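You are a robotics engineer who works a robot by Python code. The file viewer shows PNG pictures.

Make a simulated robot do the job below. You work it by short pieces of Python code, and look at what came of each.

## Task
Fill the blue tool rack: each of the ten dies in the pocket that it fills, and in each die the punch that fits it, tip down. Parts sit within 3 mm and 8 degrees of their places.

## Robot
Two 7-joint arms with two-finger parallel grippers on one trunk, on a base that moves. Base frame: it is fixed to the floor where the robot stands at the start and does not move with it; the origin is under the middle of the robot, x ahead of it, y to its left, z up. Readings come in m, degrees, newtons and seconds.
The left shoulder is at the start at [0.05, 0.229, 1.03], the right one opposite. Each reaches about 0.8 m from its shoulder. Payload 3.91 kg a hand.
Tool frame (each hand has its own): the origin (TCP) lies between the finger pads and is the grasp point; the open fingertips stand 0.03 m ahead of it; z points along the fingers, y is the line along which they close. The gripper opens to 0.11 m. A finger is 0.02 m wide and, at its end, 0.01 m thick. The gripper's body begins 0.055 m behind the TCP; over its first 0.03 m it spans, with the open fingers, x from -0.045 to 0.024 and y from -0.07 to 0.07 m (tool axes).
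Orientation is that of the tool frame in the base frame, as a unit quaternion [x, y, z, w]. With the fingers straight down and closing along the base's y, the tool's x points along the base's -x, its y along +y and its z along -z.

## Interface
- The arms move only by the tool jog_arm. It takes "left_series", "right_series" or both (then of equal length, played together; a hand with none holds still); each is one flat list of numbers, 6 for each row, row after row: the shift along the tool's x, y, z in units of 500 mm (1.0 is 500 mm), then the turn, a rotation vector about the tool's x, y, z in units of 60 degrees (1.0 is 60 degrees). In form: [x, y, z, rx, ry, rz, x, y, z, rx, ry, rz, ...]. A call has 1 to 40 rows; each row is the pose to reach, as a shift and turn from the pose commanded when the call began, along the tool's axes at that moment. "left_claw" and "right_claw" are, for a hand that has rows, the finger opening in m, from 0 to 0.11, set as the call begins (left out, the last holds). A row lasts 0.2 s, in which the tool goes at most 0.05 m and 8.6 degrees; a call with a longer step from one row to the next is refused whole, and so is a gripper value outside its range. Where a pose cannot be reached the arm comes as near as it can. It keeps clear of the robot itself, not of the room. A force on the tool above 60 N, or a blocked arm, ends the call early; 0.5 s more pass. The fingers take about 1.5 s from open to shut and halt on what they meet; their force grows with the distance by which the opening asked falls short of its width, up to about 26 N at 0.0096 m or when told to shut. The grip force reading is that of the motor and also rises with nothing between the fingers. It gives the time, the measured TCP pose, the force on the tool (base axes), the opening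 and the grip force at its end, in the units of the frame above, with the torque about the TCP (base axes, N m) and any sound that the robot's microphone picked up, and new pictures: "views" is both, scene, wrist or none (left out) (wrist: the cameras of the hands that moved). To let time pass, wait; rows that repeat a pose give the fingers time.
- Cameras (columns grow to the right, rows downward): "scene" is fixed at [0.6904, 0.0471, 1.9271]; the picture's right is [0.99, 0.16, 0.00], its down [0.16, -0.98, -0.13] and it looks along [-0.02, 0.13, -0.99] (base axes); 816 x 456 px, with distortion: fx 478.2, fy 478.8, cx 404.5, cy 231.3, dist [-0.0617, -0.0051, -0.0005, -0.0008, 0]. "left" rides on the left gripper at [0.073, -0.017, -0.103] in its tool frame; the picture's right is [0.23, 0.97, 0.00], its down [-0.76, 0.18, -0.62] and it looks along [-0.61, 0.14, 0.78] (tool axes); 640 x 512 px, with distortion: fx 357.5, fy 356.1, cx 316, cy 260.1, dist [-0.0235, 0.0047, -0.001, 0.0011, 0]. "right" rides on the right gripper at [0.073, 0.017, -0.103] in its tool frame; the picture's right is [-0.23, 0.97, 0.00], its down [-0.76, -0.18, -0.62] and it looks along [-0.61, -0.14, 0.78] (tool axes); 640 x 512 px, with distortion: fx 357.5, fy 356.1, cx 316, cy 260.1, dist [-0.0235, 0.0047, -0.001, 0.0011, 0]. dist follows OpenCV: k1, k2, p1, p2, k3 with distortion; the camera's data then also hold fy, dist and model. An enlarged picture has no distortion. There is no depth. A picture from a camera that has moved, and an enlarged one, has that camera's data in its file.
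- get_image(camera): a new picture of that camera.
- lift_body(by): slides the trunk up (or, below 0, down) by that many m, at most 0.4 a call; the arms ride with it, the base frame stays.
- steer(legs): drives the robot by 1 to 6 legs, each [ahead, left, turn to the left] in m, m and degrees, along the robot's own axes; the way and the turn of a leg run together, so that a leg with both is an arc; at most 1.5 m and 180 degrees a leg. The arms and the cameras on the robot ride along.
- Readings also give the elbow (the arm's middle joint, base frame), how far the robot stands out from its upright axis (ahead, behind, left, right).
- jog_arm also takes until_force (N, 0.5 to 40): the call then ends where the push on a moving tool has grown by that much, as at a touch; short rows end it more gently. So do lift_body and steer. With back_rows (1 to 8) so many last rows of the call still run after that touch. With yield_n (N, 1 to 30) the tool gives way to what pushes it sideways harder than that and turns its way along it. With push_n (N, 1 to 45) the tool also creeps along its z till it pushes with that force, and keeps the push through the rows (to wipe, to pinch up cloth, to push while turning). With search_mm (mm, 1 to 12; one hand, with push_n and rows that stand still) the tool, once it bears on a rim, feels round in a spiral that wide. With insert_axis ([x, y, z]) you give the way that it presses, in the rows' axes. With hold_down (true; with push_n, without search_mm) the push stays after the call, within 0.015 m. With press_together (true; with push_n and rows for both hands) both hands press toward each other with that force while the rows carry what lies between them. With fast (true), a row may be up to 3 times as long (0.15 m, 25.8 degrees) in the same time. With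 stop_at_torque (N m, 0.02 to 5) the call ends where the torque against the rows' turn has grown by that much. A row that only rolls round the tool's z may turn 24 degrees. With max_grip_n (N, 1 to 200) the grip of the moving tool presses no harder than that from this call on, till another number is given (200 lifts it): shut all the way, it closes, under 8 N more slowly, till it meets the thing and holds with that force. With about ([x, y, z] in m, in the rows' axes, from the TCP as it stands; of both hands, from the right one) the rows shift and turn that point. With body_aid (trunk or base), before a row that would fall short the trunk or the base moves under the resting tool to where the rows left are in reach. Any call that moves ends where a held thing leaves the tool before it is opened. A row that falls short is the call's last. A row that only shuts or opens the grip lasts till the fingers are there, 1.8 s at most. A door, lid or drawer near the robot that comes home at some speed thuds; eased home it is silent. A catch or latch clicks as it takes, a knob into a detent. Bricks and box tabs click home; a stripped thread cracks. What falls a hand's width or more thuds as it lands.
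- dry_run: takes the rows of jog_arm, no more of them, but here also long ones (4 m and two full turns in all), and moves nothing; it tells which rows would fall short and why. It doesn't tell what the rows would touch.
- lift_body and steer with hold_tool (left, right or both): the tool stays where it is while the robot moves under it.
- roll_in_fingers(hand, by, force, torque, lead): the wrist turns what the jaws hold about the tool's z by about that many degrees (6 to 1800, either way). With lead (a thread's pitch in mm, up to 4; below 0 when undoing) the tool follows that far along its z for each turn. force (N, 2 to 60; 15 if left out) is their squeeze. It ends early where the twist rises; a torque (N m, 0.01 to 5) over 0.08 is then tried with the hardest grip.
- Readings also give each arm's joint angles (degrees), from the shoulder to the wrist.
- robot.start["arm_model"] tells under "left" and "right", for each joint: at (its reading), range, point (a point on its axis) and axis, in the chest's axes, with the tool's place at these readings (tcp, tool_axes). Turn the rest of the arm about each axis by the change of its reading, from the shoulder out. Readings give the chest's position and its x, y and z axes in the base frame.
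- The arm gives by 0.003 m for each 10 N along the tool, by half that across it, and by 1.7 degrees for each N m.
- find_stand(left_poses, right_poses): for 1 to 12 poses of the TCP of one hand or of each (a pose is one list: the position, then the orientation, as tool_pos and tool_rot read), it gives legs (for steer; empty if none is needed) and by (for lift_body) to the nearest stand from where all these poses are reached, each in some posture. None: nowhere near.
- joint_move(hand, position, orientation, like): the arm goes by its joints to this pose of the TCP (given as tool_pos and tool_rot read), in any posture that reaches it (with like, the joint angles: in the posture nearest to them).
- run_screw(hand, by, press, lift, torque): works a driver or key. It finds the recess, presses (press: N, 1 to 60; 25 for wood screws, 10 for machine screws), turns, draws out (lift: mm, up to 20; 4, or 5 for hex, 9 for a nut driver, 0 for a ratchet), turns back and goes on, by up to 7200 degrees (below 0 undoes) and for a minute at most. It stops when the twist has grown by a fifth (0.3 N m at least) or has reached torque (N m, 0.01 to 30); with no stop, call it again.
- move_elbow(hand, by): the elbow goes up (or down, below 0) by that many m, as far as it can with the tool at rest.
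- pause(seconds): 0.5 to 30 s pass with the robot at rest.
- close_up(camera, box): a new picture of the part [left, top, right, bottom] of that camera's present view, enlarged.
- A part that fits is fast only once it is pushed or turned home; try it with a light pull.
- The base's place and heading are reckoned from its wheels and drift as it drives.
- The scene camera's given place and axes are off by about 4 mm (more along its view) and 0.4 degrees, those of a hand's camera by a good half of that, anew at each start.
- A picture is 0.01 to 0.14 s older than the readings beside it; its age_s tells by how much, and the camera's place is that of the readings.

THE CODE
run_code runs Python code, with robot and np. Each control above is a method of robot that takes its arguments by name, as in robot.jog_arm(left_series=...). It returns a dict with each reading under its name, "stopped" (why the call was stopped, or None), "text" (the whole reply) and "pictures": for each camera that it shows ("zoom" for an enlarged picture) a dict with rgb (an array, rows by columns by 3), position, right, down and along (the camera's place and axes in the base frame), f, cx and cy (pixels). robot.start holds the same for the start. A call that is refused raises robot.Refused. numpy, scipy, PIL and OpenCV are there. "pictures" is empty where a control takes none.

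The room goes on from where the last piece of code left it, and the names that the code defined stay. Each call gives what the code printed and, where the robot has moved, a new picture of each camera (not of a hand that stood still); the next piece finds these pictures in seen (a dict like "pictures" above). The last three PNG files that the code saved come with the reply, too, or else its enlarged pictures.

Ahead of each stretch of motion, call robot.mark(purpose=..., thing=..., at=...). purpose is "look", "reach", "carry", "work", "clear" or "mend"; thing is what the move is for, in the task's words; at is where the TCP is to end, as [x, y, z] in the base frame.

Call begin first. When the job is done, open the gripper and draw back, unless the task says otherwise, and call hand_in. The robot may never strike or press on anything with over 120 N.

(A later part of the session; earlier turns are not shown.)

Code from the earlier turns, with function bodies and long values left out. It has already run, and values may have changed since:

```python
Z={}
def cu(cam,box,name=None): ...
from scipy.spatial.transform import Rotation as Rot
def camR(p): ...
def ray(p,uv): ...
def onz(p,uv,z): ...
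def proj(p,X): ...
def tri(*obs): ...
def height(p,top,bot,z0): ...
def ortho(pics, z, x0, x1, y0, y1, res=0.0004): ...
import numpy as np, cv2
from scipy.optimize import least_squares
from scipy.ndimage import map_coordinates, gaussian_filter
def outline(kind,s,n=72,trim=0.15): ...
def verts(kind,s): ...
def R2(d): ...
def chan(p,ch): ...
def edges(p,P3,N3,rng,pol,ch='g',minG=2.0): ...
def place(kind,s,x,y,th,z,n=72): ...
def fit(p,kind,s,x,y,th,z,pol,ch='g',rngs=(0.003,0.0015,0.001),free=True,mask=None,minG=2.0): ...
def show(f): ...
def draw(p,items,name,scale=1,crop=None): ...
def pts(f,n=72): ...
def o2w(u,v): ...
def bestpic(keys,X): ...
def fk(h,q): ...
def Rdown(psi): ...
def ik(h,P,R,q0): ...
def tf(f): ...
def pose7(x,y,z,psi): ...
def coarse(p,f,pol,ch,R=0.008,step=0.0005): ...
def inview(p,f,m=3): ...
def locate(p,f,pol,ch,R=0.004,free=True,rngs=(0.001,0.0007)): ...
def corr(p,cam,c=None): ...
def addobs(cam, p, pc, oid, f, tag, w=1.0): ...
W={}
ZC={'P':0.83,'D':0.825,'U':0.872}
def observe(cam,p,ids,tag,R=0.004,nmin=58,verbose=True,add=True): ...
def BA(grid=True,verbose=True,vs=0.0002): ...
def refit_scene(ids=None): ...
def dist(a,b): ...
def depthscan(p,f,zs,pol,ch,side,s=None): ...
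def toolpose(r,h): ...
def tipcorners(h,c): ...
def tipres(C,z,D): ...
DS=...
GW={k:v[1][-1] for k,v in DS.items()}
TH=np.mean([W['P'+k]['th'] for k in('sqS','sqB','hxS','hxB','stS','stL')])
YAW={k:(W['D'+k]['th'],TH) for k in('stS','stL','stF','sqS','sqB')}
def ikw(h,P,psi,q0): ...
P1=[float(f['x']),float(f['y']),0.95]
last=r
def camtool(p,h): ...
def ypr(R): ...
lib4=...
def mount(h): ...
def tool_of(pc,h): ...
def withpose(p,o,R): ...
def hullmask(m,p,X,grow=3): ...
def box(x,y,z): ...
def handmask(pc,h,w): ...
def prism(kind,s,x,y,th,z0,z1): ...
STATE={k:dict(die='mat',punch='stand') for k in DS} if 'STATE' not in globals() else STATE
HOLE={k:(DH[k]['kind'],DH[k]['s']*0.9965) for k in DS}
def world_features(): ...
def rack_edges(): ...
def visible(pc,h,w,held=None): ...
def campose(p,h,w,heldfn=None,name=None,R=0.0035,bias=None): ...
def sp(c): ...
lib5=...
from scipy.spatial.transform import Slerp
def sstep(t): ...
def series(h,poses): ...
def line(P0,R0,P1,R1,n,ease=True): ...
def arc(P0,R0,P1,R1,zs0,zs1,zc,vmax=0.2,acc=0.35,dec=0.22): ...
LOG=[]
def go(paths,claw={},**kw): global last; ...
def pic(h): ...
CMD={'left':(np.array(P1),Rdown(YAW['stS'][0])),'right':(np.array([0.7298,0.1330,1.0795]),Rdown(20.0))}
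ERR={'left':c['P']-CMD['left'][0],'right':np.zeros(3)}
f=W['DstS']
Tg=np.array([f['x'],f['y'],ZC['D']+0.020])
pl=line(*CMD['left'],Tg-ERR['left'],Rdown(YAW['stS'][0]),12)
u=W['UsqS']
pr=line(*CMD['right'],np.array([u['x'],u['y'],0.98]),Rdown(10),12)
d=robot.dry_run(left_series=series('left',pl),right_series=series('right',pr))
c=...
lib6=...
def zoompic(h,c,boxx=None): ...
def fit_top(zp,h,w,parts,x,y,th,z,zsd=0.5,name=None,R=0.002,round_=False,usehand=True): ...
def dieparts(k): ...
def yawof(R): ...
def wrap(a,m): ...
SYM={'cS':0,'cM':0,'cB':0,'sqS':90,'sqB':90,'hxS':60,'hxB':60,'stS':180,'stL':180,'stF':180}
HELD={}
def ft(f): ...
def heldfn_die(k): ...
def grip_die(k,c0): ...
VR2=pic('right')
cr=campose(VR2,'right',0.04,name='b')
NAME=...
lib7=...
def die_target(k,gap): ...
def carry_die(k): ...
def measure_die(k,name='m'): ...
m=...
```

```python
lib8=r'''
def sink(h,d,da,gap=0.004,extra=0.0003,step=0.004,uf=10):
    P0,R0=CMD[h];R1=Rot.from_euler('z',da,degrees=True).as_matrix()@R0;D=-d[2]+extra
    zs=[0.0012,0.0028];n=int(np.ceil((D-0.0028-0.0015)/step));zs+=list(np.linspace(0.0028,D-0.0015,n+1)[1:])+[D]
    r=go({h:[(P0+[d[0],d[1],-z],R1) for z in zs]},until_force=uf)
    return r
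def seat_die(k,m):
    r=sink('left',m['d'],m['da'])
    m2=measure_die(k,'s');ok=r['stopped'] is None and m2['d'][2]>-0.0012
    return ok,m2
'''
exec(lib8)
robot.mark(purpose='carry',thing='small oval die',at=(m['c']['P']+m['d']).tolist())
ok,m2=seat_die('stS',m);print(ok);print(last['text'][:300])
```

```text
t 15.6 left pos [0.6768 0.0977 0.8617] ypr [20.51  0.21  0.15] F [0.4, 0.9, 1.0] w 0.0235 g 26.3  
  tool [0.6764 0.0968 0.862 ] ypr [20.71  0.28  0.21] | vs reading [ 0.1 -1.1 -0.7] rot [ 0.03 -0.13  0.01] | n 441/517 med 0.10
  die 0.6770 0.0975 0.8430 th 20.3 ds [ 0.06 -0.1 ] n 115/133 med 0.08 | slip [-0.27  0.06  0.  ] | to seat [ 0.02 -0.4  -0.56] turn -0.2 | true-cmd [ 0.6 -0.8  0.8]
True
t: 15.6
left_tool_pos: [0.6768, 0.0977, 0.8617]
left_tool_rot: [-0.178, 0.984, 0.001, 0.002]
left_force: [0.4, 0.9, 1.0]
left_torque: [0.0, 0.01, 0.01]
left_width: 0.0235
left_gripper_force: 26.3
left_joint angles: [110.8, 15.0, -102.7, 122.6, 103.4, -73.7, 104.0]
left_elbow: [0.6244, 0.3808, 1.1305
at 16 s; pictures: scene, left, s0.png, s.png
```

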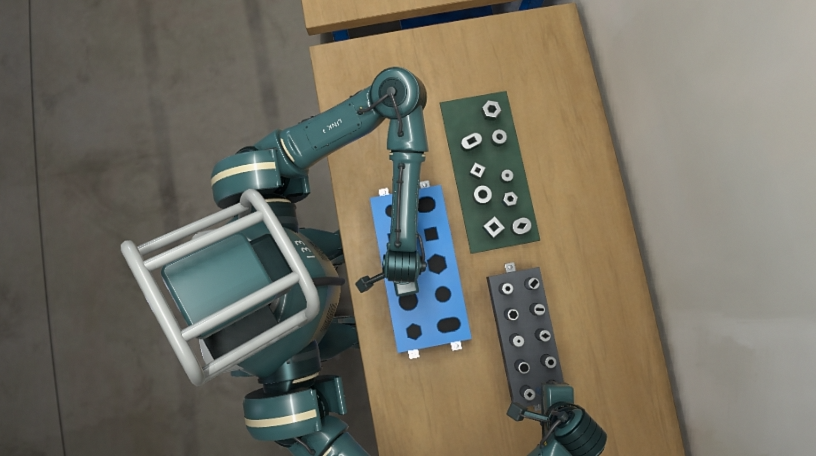

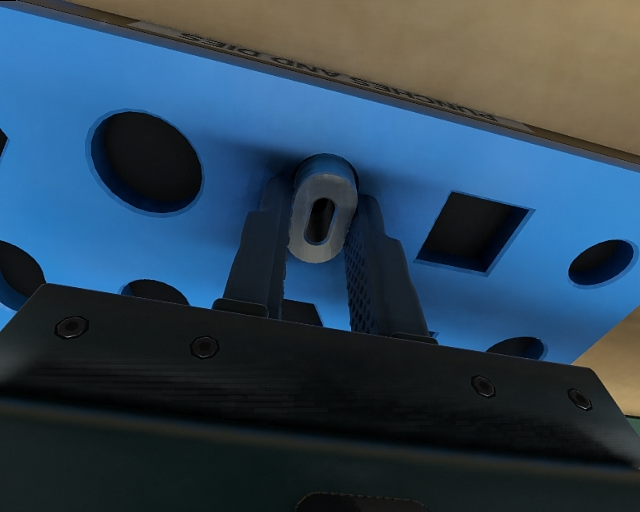

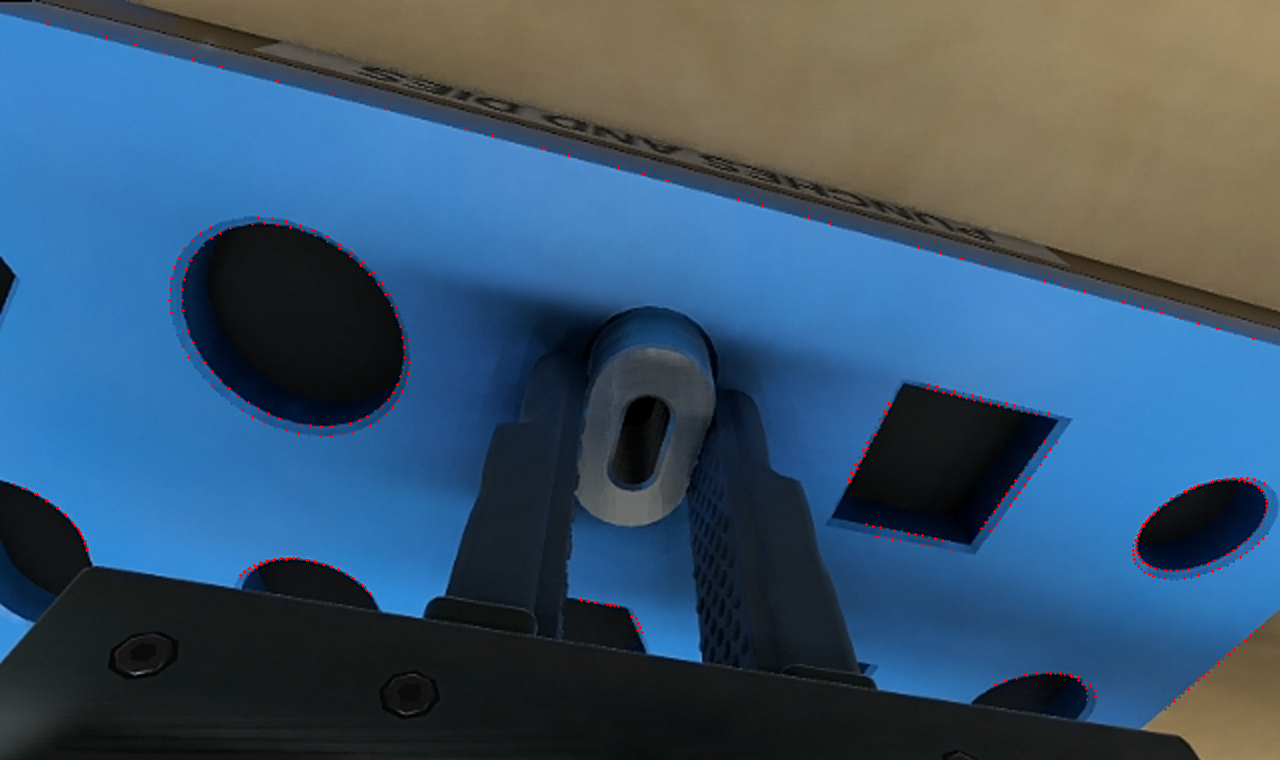

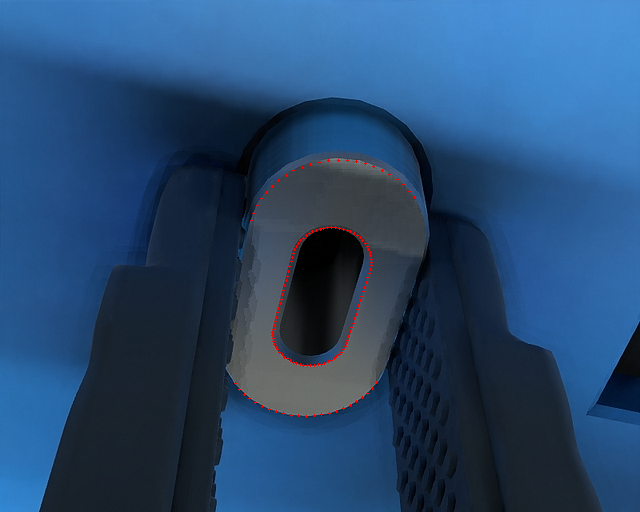

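```python
lib9=r'''
def release_die(k,nxt,m2):
    h='left';op=max(GW[k]+0.010,GW[nxt]+0.014) if nxt else GW[k]+0.014
    robot.mark(purpose='clear',thing=NAME[k]+' die',at=CMD[h][0].tolist())
    r=go({h:[CMD[h]]},claw={h:op});STATE[k]['die']='rack';pk=W['P'+k]
    c=campose(pic(h),h,r[h+'_width']);zp=zoompic(h,c)
    f=fit_top(zp,h,r[h+'_width'],dieparts(k),pk['x'],pk['y'],TH,ZC['P']+0.013,zsd=0.3,round_=SYM[k]==0)
    print('  seated',k,ft(f),'off pocket',np.round([(f['x']-pk['x'])*1e3,(f['y']-pk['y'])*1e3,(f['z']-ZC['P']-0.013)*1e3],2))
    return r[h+'_width']>GW[k]+0.006
def reach_die(k):
    h='left';d=W['D'+k];Tg=np.array([d['x'],d['y'],ZC['D']+0.0200])
    robot.mark(purpose='reach',thing=NAME[k]+' die',at=Tg.tolist())
    r=go({h:arc(*CMD[h],Tg,Rdown(YAW[k][0]),CMD[h][0][2]+0.015,Tg[2]+0.025,0.915)})
    if r['stopped']: return None
    c=campose(pic(h),h,r[h+'_width'],name='a');e=c['P']-Tg;print('  '+sp(c),'err',np.round(e*1e3,1))
    return c if np.abs(e[:2]).max()<0.003 and abs(e[2])<0.002 and c['n']>40 else None
def fetch_die(k):
    print('==',k);c=reach_die(k)
    if c is None or not grip_die(k,c) or not carry_die(k): print('HALT');return None
    return measure_die(k)
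'''
exec(lib9)
ERR['left']=np.array([0.0005,-0.0008,0.0003])
if release_die('stS','hxB',m2): m=fetch_die('hxB')
```

```text
t 16.5 left pos [0.6767 0.0978 0.8616] ypr [20.51  0.23  0.04] F [-1.4, 1.0, 3.4] w 0.0542 g 0.0  
  seated stS 0.6772 0.0975 0.8424 th 20.1 ds [-0.03 -0.11] n 158/177 med 0.06 off pocket [ 0.08  0.3  -0.05]
== hxB
  t 20.2 left pos [0.8262 0.5151 0.8465] ypr [ 0.57 -0.11 -0.  ] F [-1.0, 0.5, 0.1] w 0.0542 g 0.0  
  tool [0.8252 0.5155 0.8467] ypr [ 0.78 -0.19 -0.07] | vs reading [ 0.6  0.1 -0. ] rot [-0.09  0.09  0.19] | n 223/275 med 0.12 err [0.1 0.5 0.6]
  t 21.0 left pos [0.8261 0.5149 0.8463] ypr [0.57 0.   0.  ] F [0.4, -0.2, -0.1] w 0.0397 g 25.7  
  off before grip [ 0.  -0.5 20.6]
  in grip [-0.42  0.34 20.58] dth 29.8 0.8255 0.5158 0.8261 th 30.6 ds [ 0.05 -0.2 ] n 130/170 med 0.09
  t 24.6 left pos [0.7519 0.1238 0.8785] ypr [-9.64  0.02  0.23] F [0.2, -0.7, -2.0] w 0.0397 g 26.0  
  tool [0.7516 0.1244 0.8786] ypr [-9.55  0.11 -0.02] | vs reading [0.1 1.  0.3] rot [-0.17 -0.12  0.02] | n 524/665 med 0.07
  die 0.7523 0.1248 0.8580 th 20.0 ds [ 0.07 -0.41] n 128/173 med 0.12 | slip [-0.17  0.17  0.01] | to seat [ -0.14  -0.19 -15.51] turn 0.1 | true-cmd [ 0.4 -0.7 -0.2]
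at 25 s; pictures: scene, left, g.png, m0.png, m.png
```

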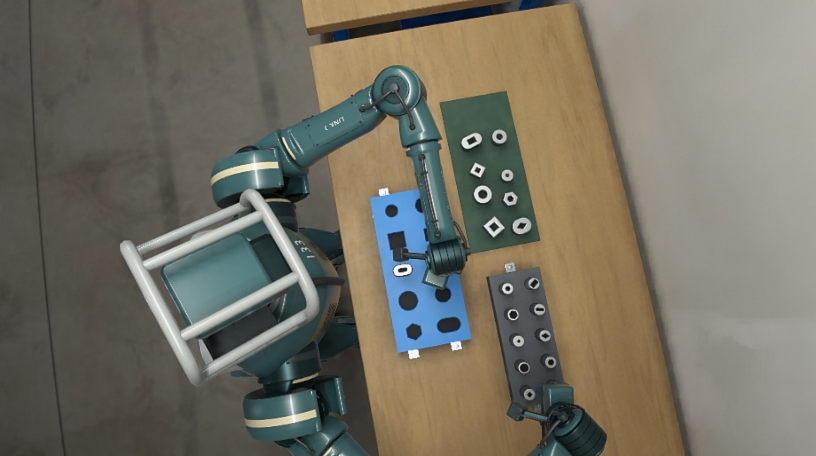

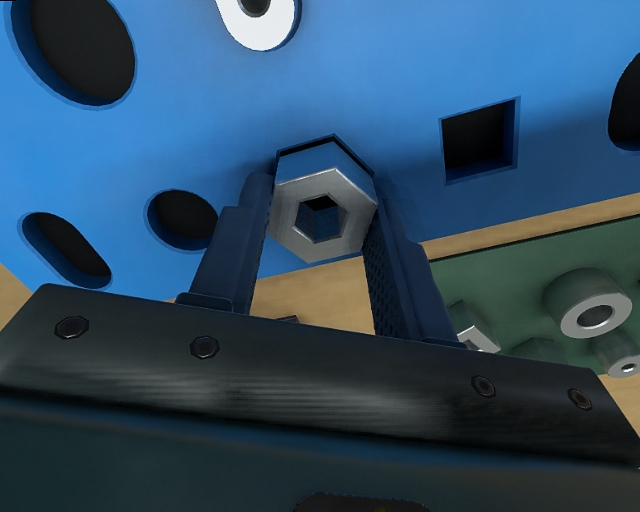

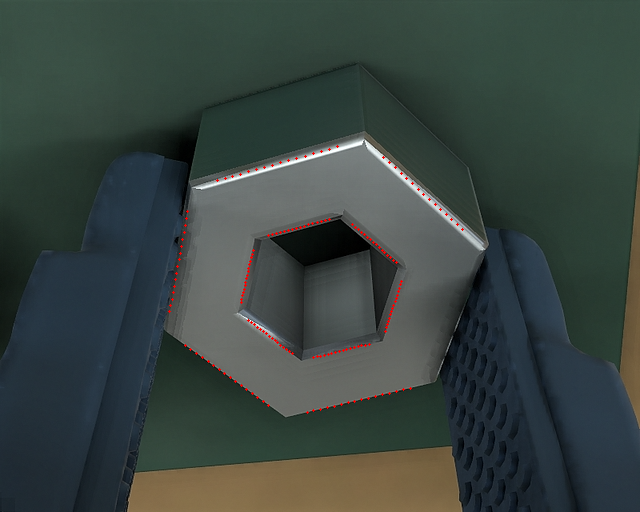

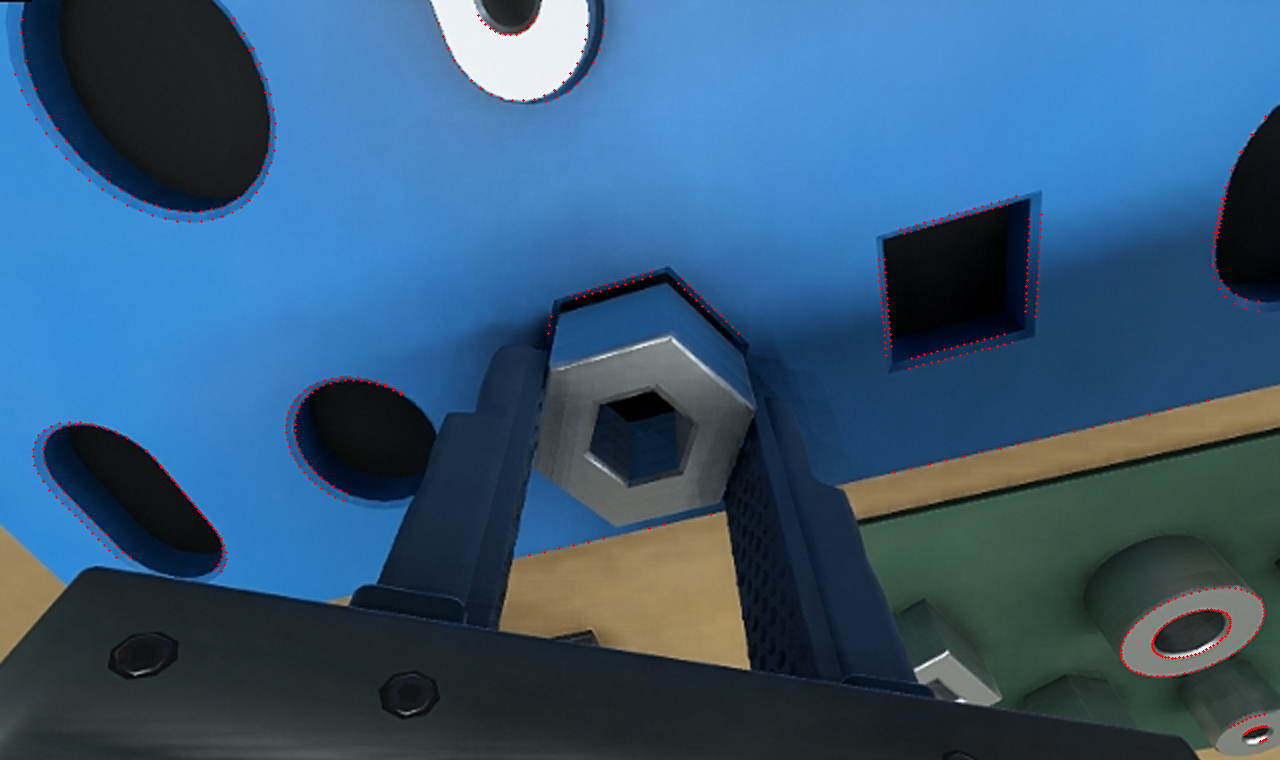

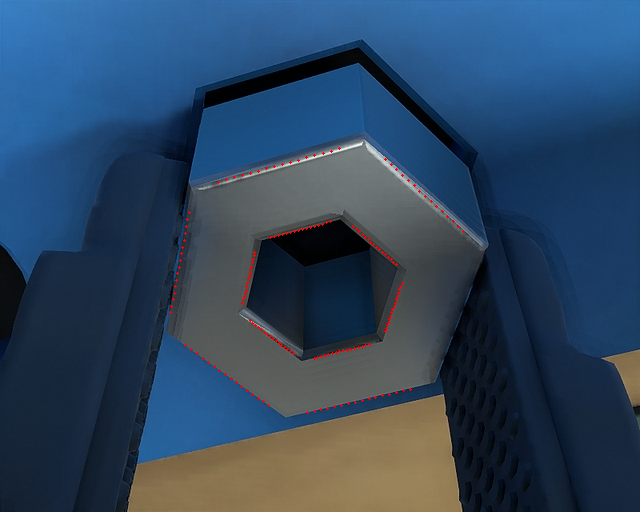

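```python
print([l for l in LOG[-4].split('\n') if l.startswith('left') and 'force' in l])
def finish_die(k,m,nxt):
    if m is None or np.abs(m['d'][:2]).max()>0.003 or abs(m['da'])>3 or np.abs(m['slip']).max()>0.0012 or m['c']['n']<120: print('HALT check');return False
    robot.mark(purpose='carry',thing=NAME[k]+' die',at=(m['c']['P']+m['d']).tolist())
    ok,m2=seat_die(k,m)
    if not ok: print('HALT seat');return False
    ok=release_die(k,nxt,m2);print('  mean force',last.get('left_mean force'));return ok
if finish_die('hxB',m,'stL'): m=fetch_die('stL')
```

```text
['left_force: [-1.4, 1.0, 3.4]', 'left_mean force: [-0.14, 0.21, 2.53]', 'left_gripper_force: 0.0']
  t 26.2 left pos [0.7523 0.1255 0.8631] ypr [-9.64  0.02  0.23] F [-0.4, -0.4, -1.6] w 0.0397 g 25.5  
  tool [0.7518 0.1245 0.8628] ypr [-9.56  0.08  0.  ] | vs reading [-0.1  0.1  0.4] rot [-0.18  0.01  0.02] | n 360/469 med 0.07
  die 0.7525 0.1249 0.8422 th 20.0 ds [ 0.06 -0.41] n 127/172 med 0.13 | slip [-0.16  0.19  0.01] | to seat [-0.34 -0.32  0.21] turn 0.1 | true-cmd [ 0.7 -0.5 -0.1]
  t 26.8 left pos [0.7524 0.1255 0.8632] ypr [-9.64  0.02  0.23] F [0.2, 0.3, -0.6] w 0.0497 g 0.0  
  seated hxB 0.7524 0.1251 0.8424 th 20.4 ds [-0.07 -0.47] n 142/188 med 0.11 off pocket [ 0.21  0.51 -0.09]
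  mean force [-0.08, -0.06, -0.66]
== stL
  t 30.2 left pos [0.7896 0.4278 0.8461] ypr [37.2  0.   0. ] F [0.2, 0.4, 0.0] w 0.0497 g 0.0  
  tool [0.7885 0.4268 0.847 ] ypr [37.29  0.03  0.02] | vs reading [-0.   0.1 -0.2] rot [ 0.11 -0.08  0.03] | n 316/361 med 0.11 err [ 0.  -0.8  1. ]
  t 31.0 left pos [0.7896 0.4279 0.8461] ypr [37.2   0.04 -0.11] F [0.5, -0.1, 0.5] w 0.0294 g 25.7  
  off before grip [-0.5  0.7 21. ]
  in grip [-0.82  0.35 20.95] dth 0.3 0.7889 0.4276 0.8261 th 37.6 ds [ 0.04 -0.  ] n 141/151 med 0.05
  t 34.7 left pos [ 0.8005 -0.0074  0.8795] ypr [19.7  0.   0. ] F [0.6, -0.3, -2.4] w 0.0294 g 26.3  
  tool [ 0.7995 -0.008   0.8802] ypr [19.74  0.24  0.05] | vs reading [ 0.8 -0.2  0.9] rot [-0.04 -0.08 -0.03] | n 335/451 med 0.09
  die 0.8003 -0.0073 0.8593 th 19.6 ds [0.07 0.04] n 109/114 med 0.04 | slip [-0.1   0.03 -0.01] | to seat [ -0.1    0.36 -16.82] turn 0.5 | true-cmd [ 0.3 -1.3  1.1]
at 35 s; pictures: scene, left, g.png, m0.png, m.png
```

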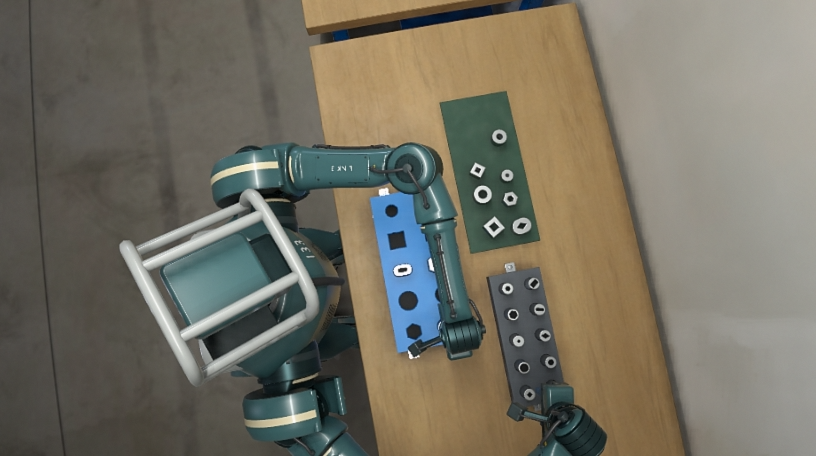

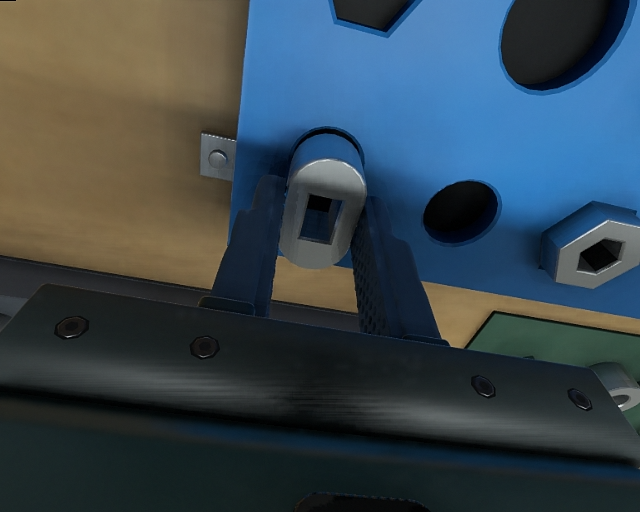

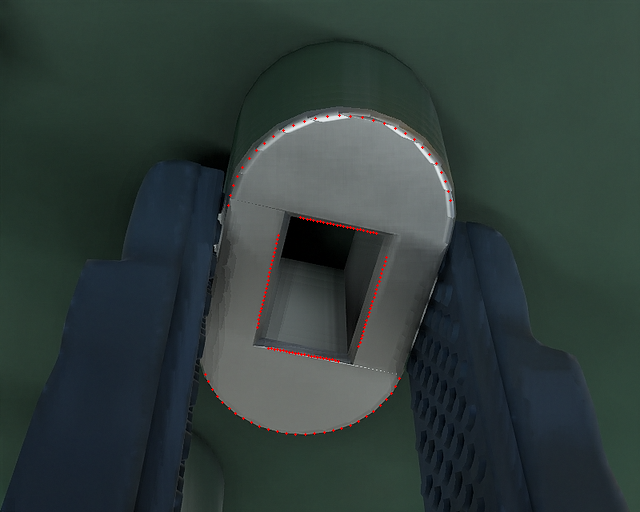

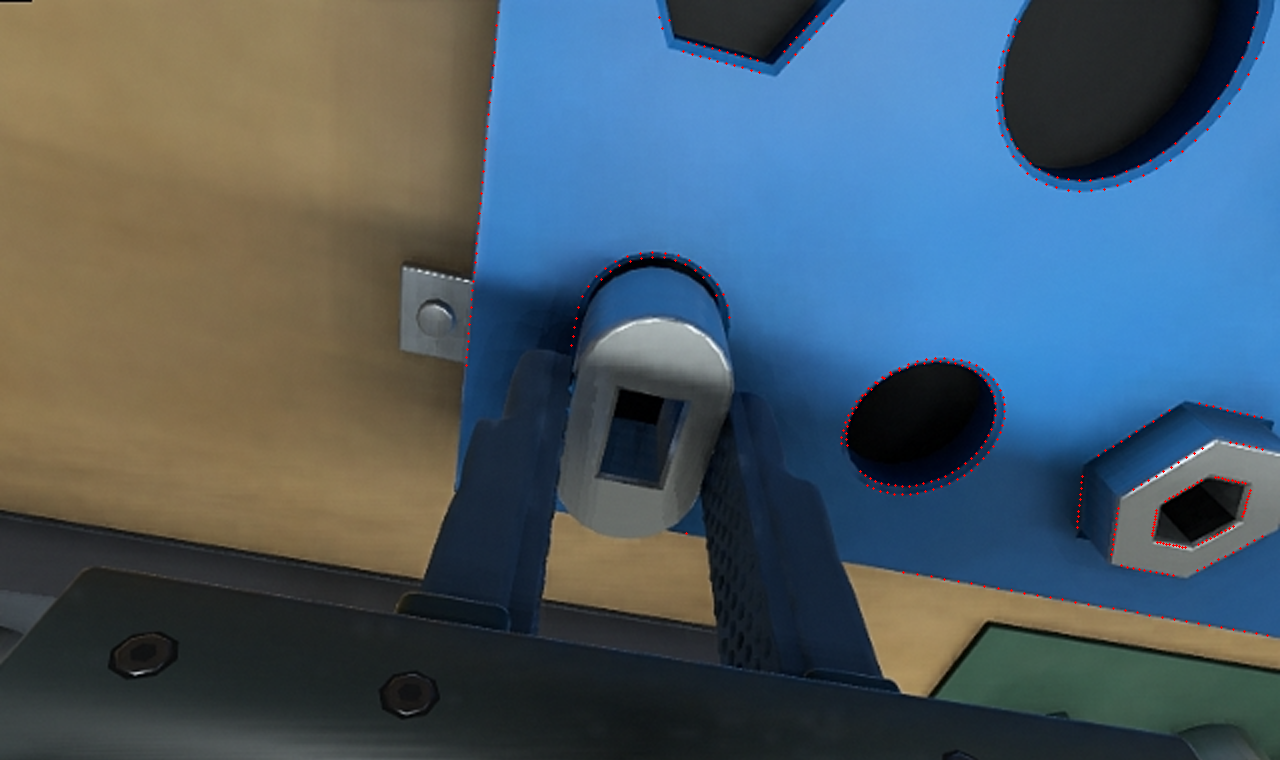

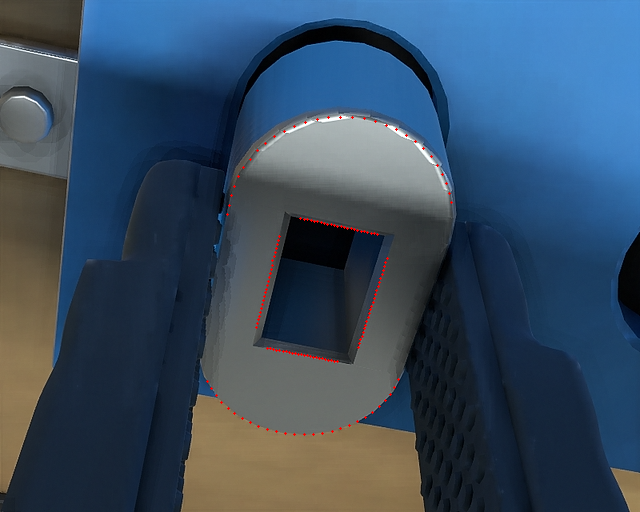

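```python
exec(lib9.replace("ZC['D']+0.0200","ZC['D']+0.0204"))
if finish_die('stL',m,'cM'):
    m=fetch_die('cM')
    if finish_die('cM',m,'sqS'): m=fetch_die('sqS')
```

```text
t 36.4 left pos [ 0.8002 -0.0064  0.8614] ypr [20.39  0.11  0.02] F [-0.5, -0.4, -0.1] w 0.0294 g 25.8  
  tool [ 0.7999 -0.0073  0.8626] ypr [20.22  0.15  0.07] | vs reading [ 0.6 -0.4  0.9] rot [ 0.07 -0.21 -0.07] | n 262/359 med 0.09
  die 0.8006 -0.0066 0.8417 th 20.1 ds [0.03 0.02] n 126/131 med 0.04 | slip [-0.1   0.03 -0.  ] | to seat [-0.4  -0.37  0.77] turn 0.0 | true-cmd [ 0.8 -0.9  0.6]
  t 37.2 left pos [ 0.8    -0.0051  0.8621] ypr [20.39  0.    0.  ] F [0.2, -0.7, 1.2] w 0.0484 g 0.0  
  seated stL 0.8003 -0.0065 0.8424 th 19.9 ds [-0.05 -0.08] n 164/167 med 0.06 off pocket [-0.03  0.37 -0.08]
  mean force [0.28, -0.72, 0.39]
== cM
  t 41.1 left pos [0.853  0.4492 0.8461] ypr [20.39  0.    0.  ] F [0.4, 0.5, -0.5] w 0.0484 g 0.0  
  tool [0.8526 0.449  0.8453] ypr [20.27  0.04 -0.16] | vs reading [ 0.1 -0.4 -1.5] rot [-0.03  0.04 -0.  ] | n 243/247 med 0.04 err [-0.  -0.1 -1.2]
  t 41.8 left pos [0.853  0.4493 0.8462] ypr [20.39  0.11  0.02] F [-0.4, -0.3, 0.1] w 0.0340 g 25.8  
  off before grip [-0.1  0.1 19.2]
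  in grip [ 0.13  0.16 19.25] dth -20.1 0.8524 0.4491 0.8261 th 0.1 ds [-0.18  0.01] n 168/170 med 0.02
  t 45.4 left pos [0.776  0.0596 0.8772] ypr [20.39  0.    0.  ] F [-0.3, 0.4, -1.9] w 0.0339 g 26.3  
  tool [0.7758 0.0586 0.8779] ypr [20.39  0.18 -0.04] | vs reading [-0.7  0.4  1.6] rot [ 0.01 -0.15  0.  ] | n 486/644 med 0.11
  die 0.7758 0.0588 0.8586 th 0.3 ds [-0.13 -0.07] n 145/165 med 0.06 | slip [-0.1   0.01  0.01] | to seat [  0.39   0.16 -16.14] turn 0.0 | true-cmd [-0.1 -1.   0.5]
  t 47.1 left pos [0.7767 0.06   0.862 ] ypr [20.39  0.11  0.02] F [-0.4, 1.0, 0.7] w 0.0339 g 25.7  
  tool [0.7763 0.059  0.8623] ypr [20.38  0.18 -0.07] | vs reading [ 0.6  0.8 -0.4] rot [-0.09 -0.19  0.04] | n 429/567 med 0.12
  die 0.7763 0.0591 0.8430 th 0.3 ds [-0.13 -0.09] n 148/167 med 0.06 | slip [-0.11  0.02  0.01] | to seat [-0.11 -0.19 -0.56] turn 0.0 | true-cmd [-0.  -0.8  1.3]
  t 47.7 left pos [0.777  0.0595 0.8625] ypr [20.39  0.11  0.02] F [1.2, -1.5, 2.2] w 0.0450 g 0.1  
  seated cM 0.7765 0.0592 0.8424 th 20.1 ds [-0.03 -0.05] n 169/191 med 0.06 off pocket [ 0.25  0.25 -0.01]
  mean force [0.1, -0.21, 0.81]
== sqS
  t 51.0 left pos [0.8139 0.3585 0.8462] ypr [-18.64  -0.11   0.02] F [0.7, -1.0, 0.5] w 0.0452 g 0.1  
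  tool [0.8134 0.3592 0.8457] ypr [-18.51  -0.25   0.06] | vs reading [ 0.4 -0.1 -0.3] rot [-0.04  0.    0.06] | n 113/133 med 0.15 err [ 0.4  0.2 -0.8]
  t 51.7 left pos [0.8139 0.3584 0.8461] ypr [-18.42  -0.11   0.02] F [-0.3, -0.5, 1.2] w 0.0274 g 25.6  
  off before grip [ 0.3 -0.3 19.6]
  in grip [-0.27  0.24 19.57] dth 0.2 0.8136 0.3594 0.8261 th -18.3 ds [ 0.2  -0.41] n 116/144 med 0.07
  t 54.6 left pos [0.7278 0.1899 0.8784] ypr [20.04 -0.09 -0.13] F [-0.2, 0.9, -1.3] w 0.0274 g 25.9  
  tool [0.7275 0.1894 0.8791] ypr [20.08 -0.1  -0.04] | vs reading [ 1.2 -0.4  1.3] rot [0.18 0.06 0.05] | n 421/509 med 0.12
  die 0.7278 0.1902 0.8595 th 20.1 ds [-0.08 -0.59] n 105/148 med 0.10 | slip [-0.35  0.38  0.02] | to seat [  0.34   0.09 -17.09] turn 0.1 | true-cmd [ 0.  -1.3  1.4]
at 55 s; pictures: scene, left, g.png, m0.png, m.png
```

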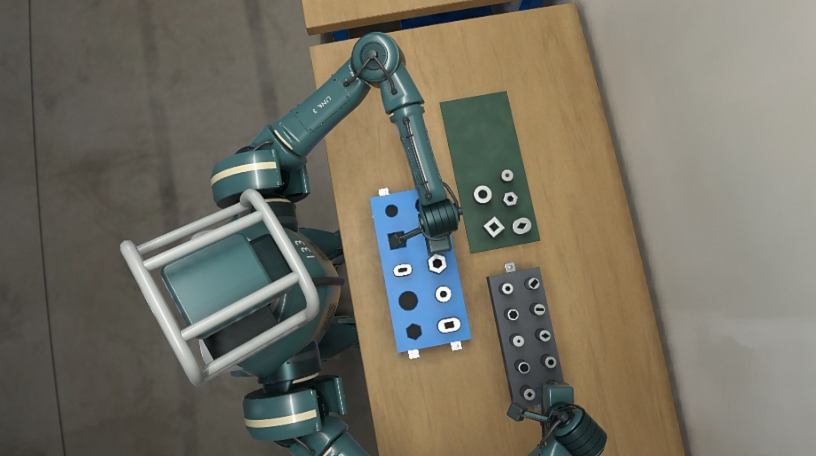

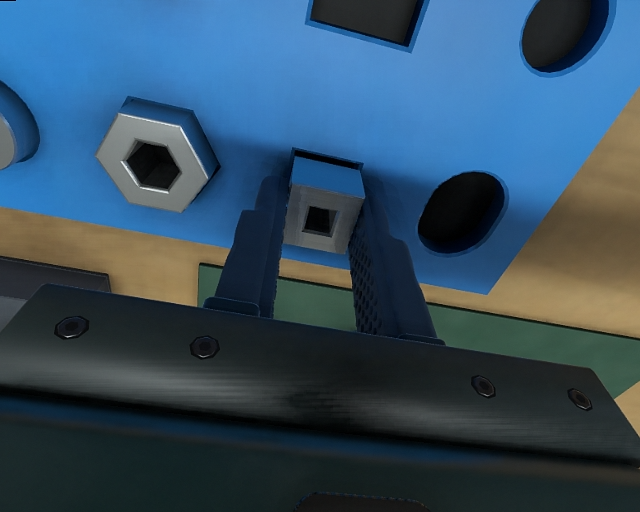

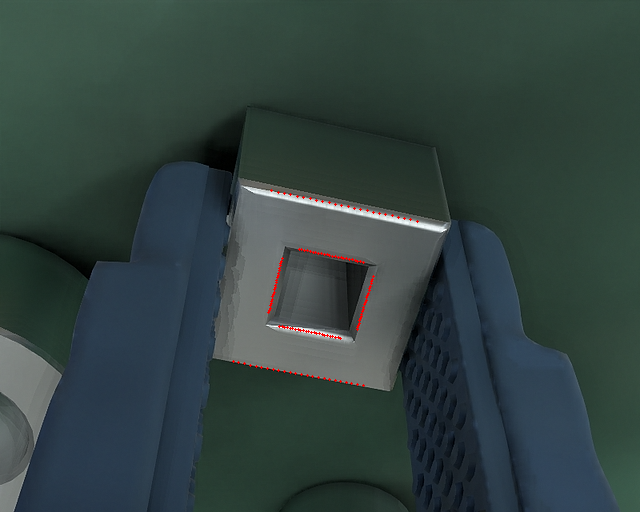

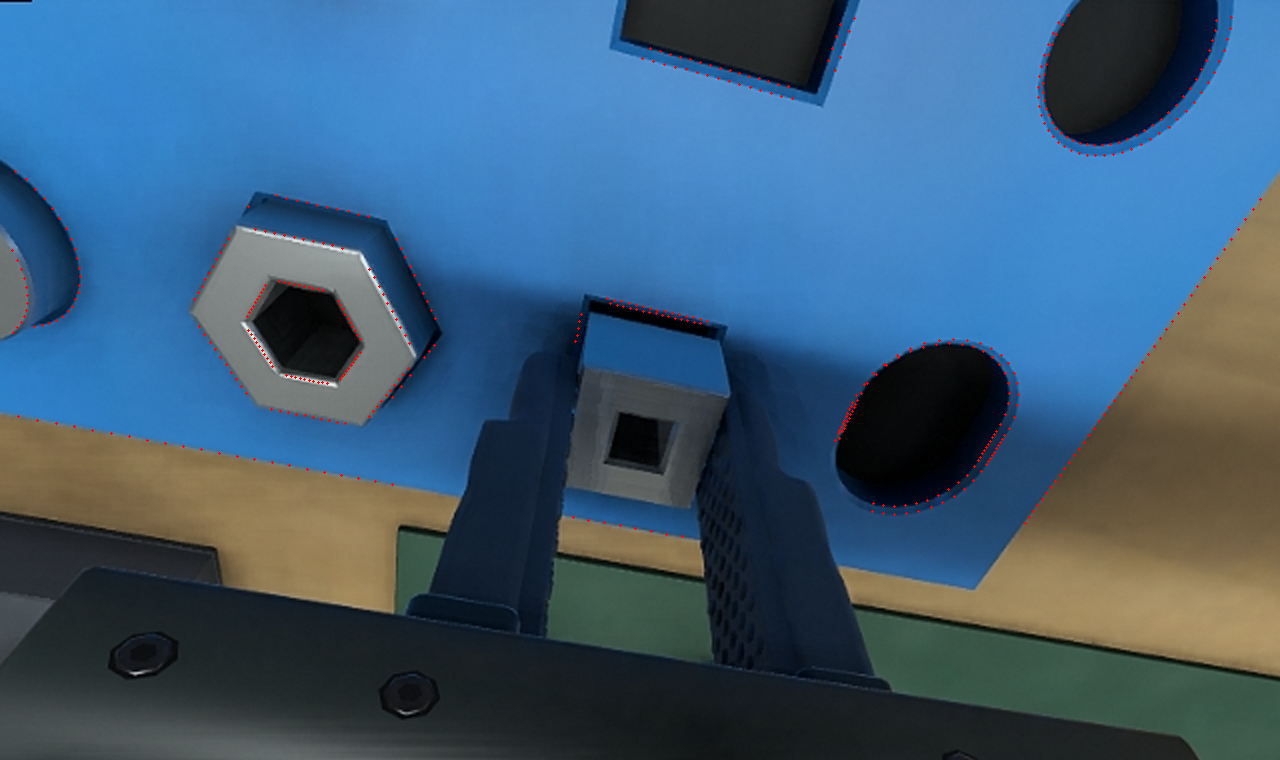

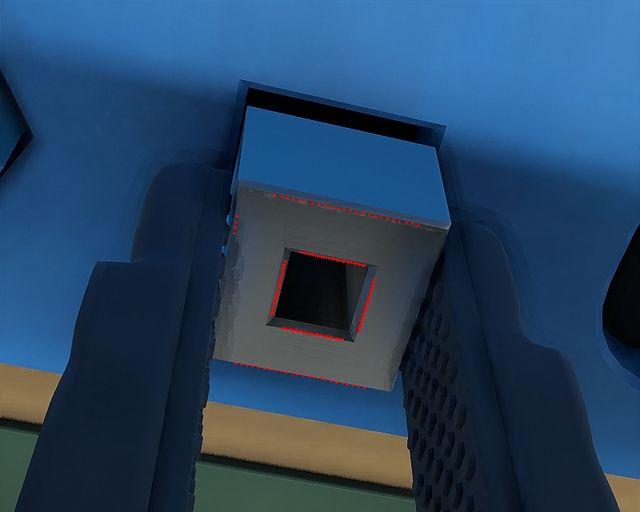

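```python
pcs=corr(Z['dies'],'scene');zm=ZC['D']-0.025
cn=onz(pcs,[(277,48),(450,17),(536,403),(357,436)],zm);cm=cn.mean(0)
MAT=fit(pcs,'rect',[np.linalg.norm(cn[1]-cn[0]),np.linalg.norm(cn[2]-cn[1])],cm[0],cm[1],TH,zm,1,'r');print(show(MAT))
lib4=lib4.replace("    for n,P,N,pol,ch,wt in items:\n        c=","    items.append((None,*place('rect',MAT['s'],MAT['x'],MAT['y'],MAT['th'],MAT['z'],240),1,'r',0.5))\n    for n,P,N,pol,ch,wt in items:\n        c=")
exec(lib4)
if finish_die('sqS',m,'cS'):
    m=fetch_die('cS')
    if finish_die('cS',m,'cB'): m=fetch_die('cB')
```

```text
0.8426 0.3708 th 20.1 s [170.52 380.67] n 72 med 0.04
  t 56.3 left pos [0.729  0.1918 0.8622] ypr [20.04  0.02 -0.11] F [-1.0, 0.8, 5.0] w 0.0274 g 26.1  
  tool [0.7284 0.1899 0.8622] ypr [20.08  0.    0.06] | vs reading [ 0.9 -1.1  0.7] rot [-0.02  0.01  0.09] | n 356/466 med 0.13
  die 0.7288 0.1907 0.8426 th 20.1 ds [-0.04 -0.56] n 109/149 med 0.10 | slip [-0.35  0.34  0.02] | to seat [-0.71 -0.44 -0.14] turn 0.1 | true-cmd [ 0.7 -0.9  1.8]
  t 57.3 left pos [0.729  0.1918 0.8623] ypr [20.04  0.04 -0.23] F [0.9, -0.1, 0.6] w 0.0425 g 0.0  
  seated sqS 0.7287 0.1903 0.8424 th 20.0 ds [ 0.08 -0.29] n 148/168 med 0.04 off pocket [ 0.56  0.08 -0.01]
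  mean force [-0.19, 0.31, 0.44]
== cS
  t 60.2 left pos [0.8825 0.3574 0.8462] ypr [19.92  0.02 -0.11] F [0.0, -0.6, 0.2] w 0.0425 g 0.1  
  tool [0.8833 0.3574 0.8464] ypr [20.    0.08 -0.11] | vs reading [ 1.   0.2 -1. ] rot [-0.01 -0.01  0.08] | n 314/358 med 0.07 err [-0.5 -0.8 -0.1]
  t 60.9 left pos [0.8825 0.3575 0.8461] ypr [19.92  0.02 -0.11] F [-0.4, -0.3, 0.1] w 0.0271 g 26.1  
  off before grip [-0.8  0.6 20.3]
  in grip [-1.05  0.27 20.34] dth -20.1 0.8842 0.3579 0.8261 th -0.1 ds [0.01 0.07] n 162/162 med 0.01
  t 64.0 left pos [0.626 0.228 0.878] ypr [19.92  0.02 -0.11] F [-0.2, -0.7, -2.1] w 0.0271 g 26.1  
  tool [0.6263 0.2275 0.8785] ypr [20.07  0.04 -0.09] | vs reading [0.2 0.1 0.4] rot [0.06 0.06 0.06] | n 257/307 med 0.09
  die 0.6274 0.2281 0.8582 th -0.1 ds [-0.05 -0.14] n 129/148 med 0.11 | slip [-0.14 -0.01  0.  ] | to seat [  1.59   0.46 -15.75] turn 0.0 | true-cmd [-1.3 -1.2  0.1]
  t 65.5 left pos [0.6291 0.2295 0.8623] ypr [19.92 -0.09 -0.13] F [-3.3, 0.4, 1.3] w 0.0271 g 26.0  
  tool [0.6283 0.2282 0.8633] ypr [20.03 -0.07 -0.21] | vs reading [ 0.2 -0.6  0.7] rot [-0.05  0.09  0.05] | n 176/201 med 0.06
  die 0.6293 0.2288 0.8430 th -0.1 ds [-0.02 -0.08] n 134/153 med 0.07 | slip [-0.09  0.02  0.  ] | to seat [-0.29 -0.16 -0.53] turn 0.0 | true-cmd [-0.8 -1.   0.9]
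  t 66.3 left pos [0.6293 0.2295 0.8622] ypr [19.92 -0.09 -0.13] F [0.4, 1.0, 0.5] w 0.0560 g 0.1  
  seated cS 0.6293 0.2287 0.8425 th 20.1 ds [ 0.02 -0.06] n 167/185 med 0.06 off pocket [0.3  0.18 0.  ]
  mean force [-0.59, -0.02, 0.6]
== cB
  t 68.9 left pos [0.8335 0.3021 0.846 ] ypr [19.92 -0.09 -0.13] F [-0.9, 0.3, 0.6] w 0.0560 g 0.1  
  tool [0.8324 0.3021 0.8465] ypr [19.92  0.06 -0.21] | vs reading [0.2 0.5 0.5] rot [-0.1  -0.18 -0.16] | n 281/341 med 0.12 err [-0.5 -1.3 -0. ]
  t 70.0 left pos [0.8335 0.3023 0.8462] ypr [19.92 -0.09 -0.13] F [0.1, 0.6, 0.9] w 0.0412 g 25.6  
  off before grip [-0.9  1.1 20.4]
  in grip [-0.81  0.33 20.36] dth -20.1 0.8331 0.3027 0.8261 th -0.2 ds [0.1  0.15] n 172/172 med 0.02
  t 73.2 left pos [0.6998 0.0313 0.879 ] ypr [19.92 -0.09 -0.13] F [-1.3, 0.4, -1.5] w 0.0412 g 26.0  
  tool [0.7    0.0313 0.8783] ypr [19.97  0.06 -0.13] | vs reading [ 1.2  0.4 -1.5] rot [-0.01 -0.17  0.06] | n 594/677 med 0.09
  die 0.7008 0.0319 0.8579 th -0.2 ds [ 0.03 -0.18] n 142/162 med 0.13 | slip [-0.22  0.02  0.  ] | to seat [  0.36  -0.45 -15.47] turn 0.0 | true-cmd [-0.1 -0.3 -0.2]
at 73 s; pictures: scene, left, g.png, m0.png, m.png
```

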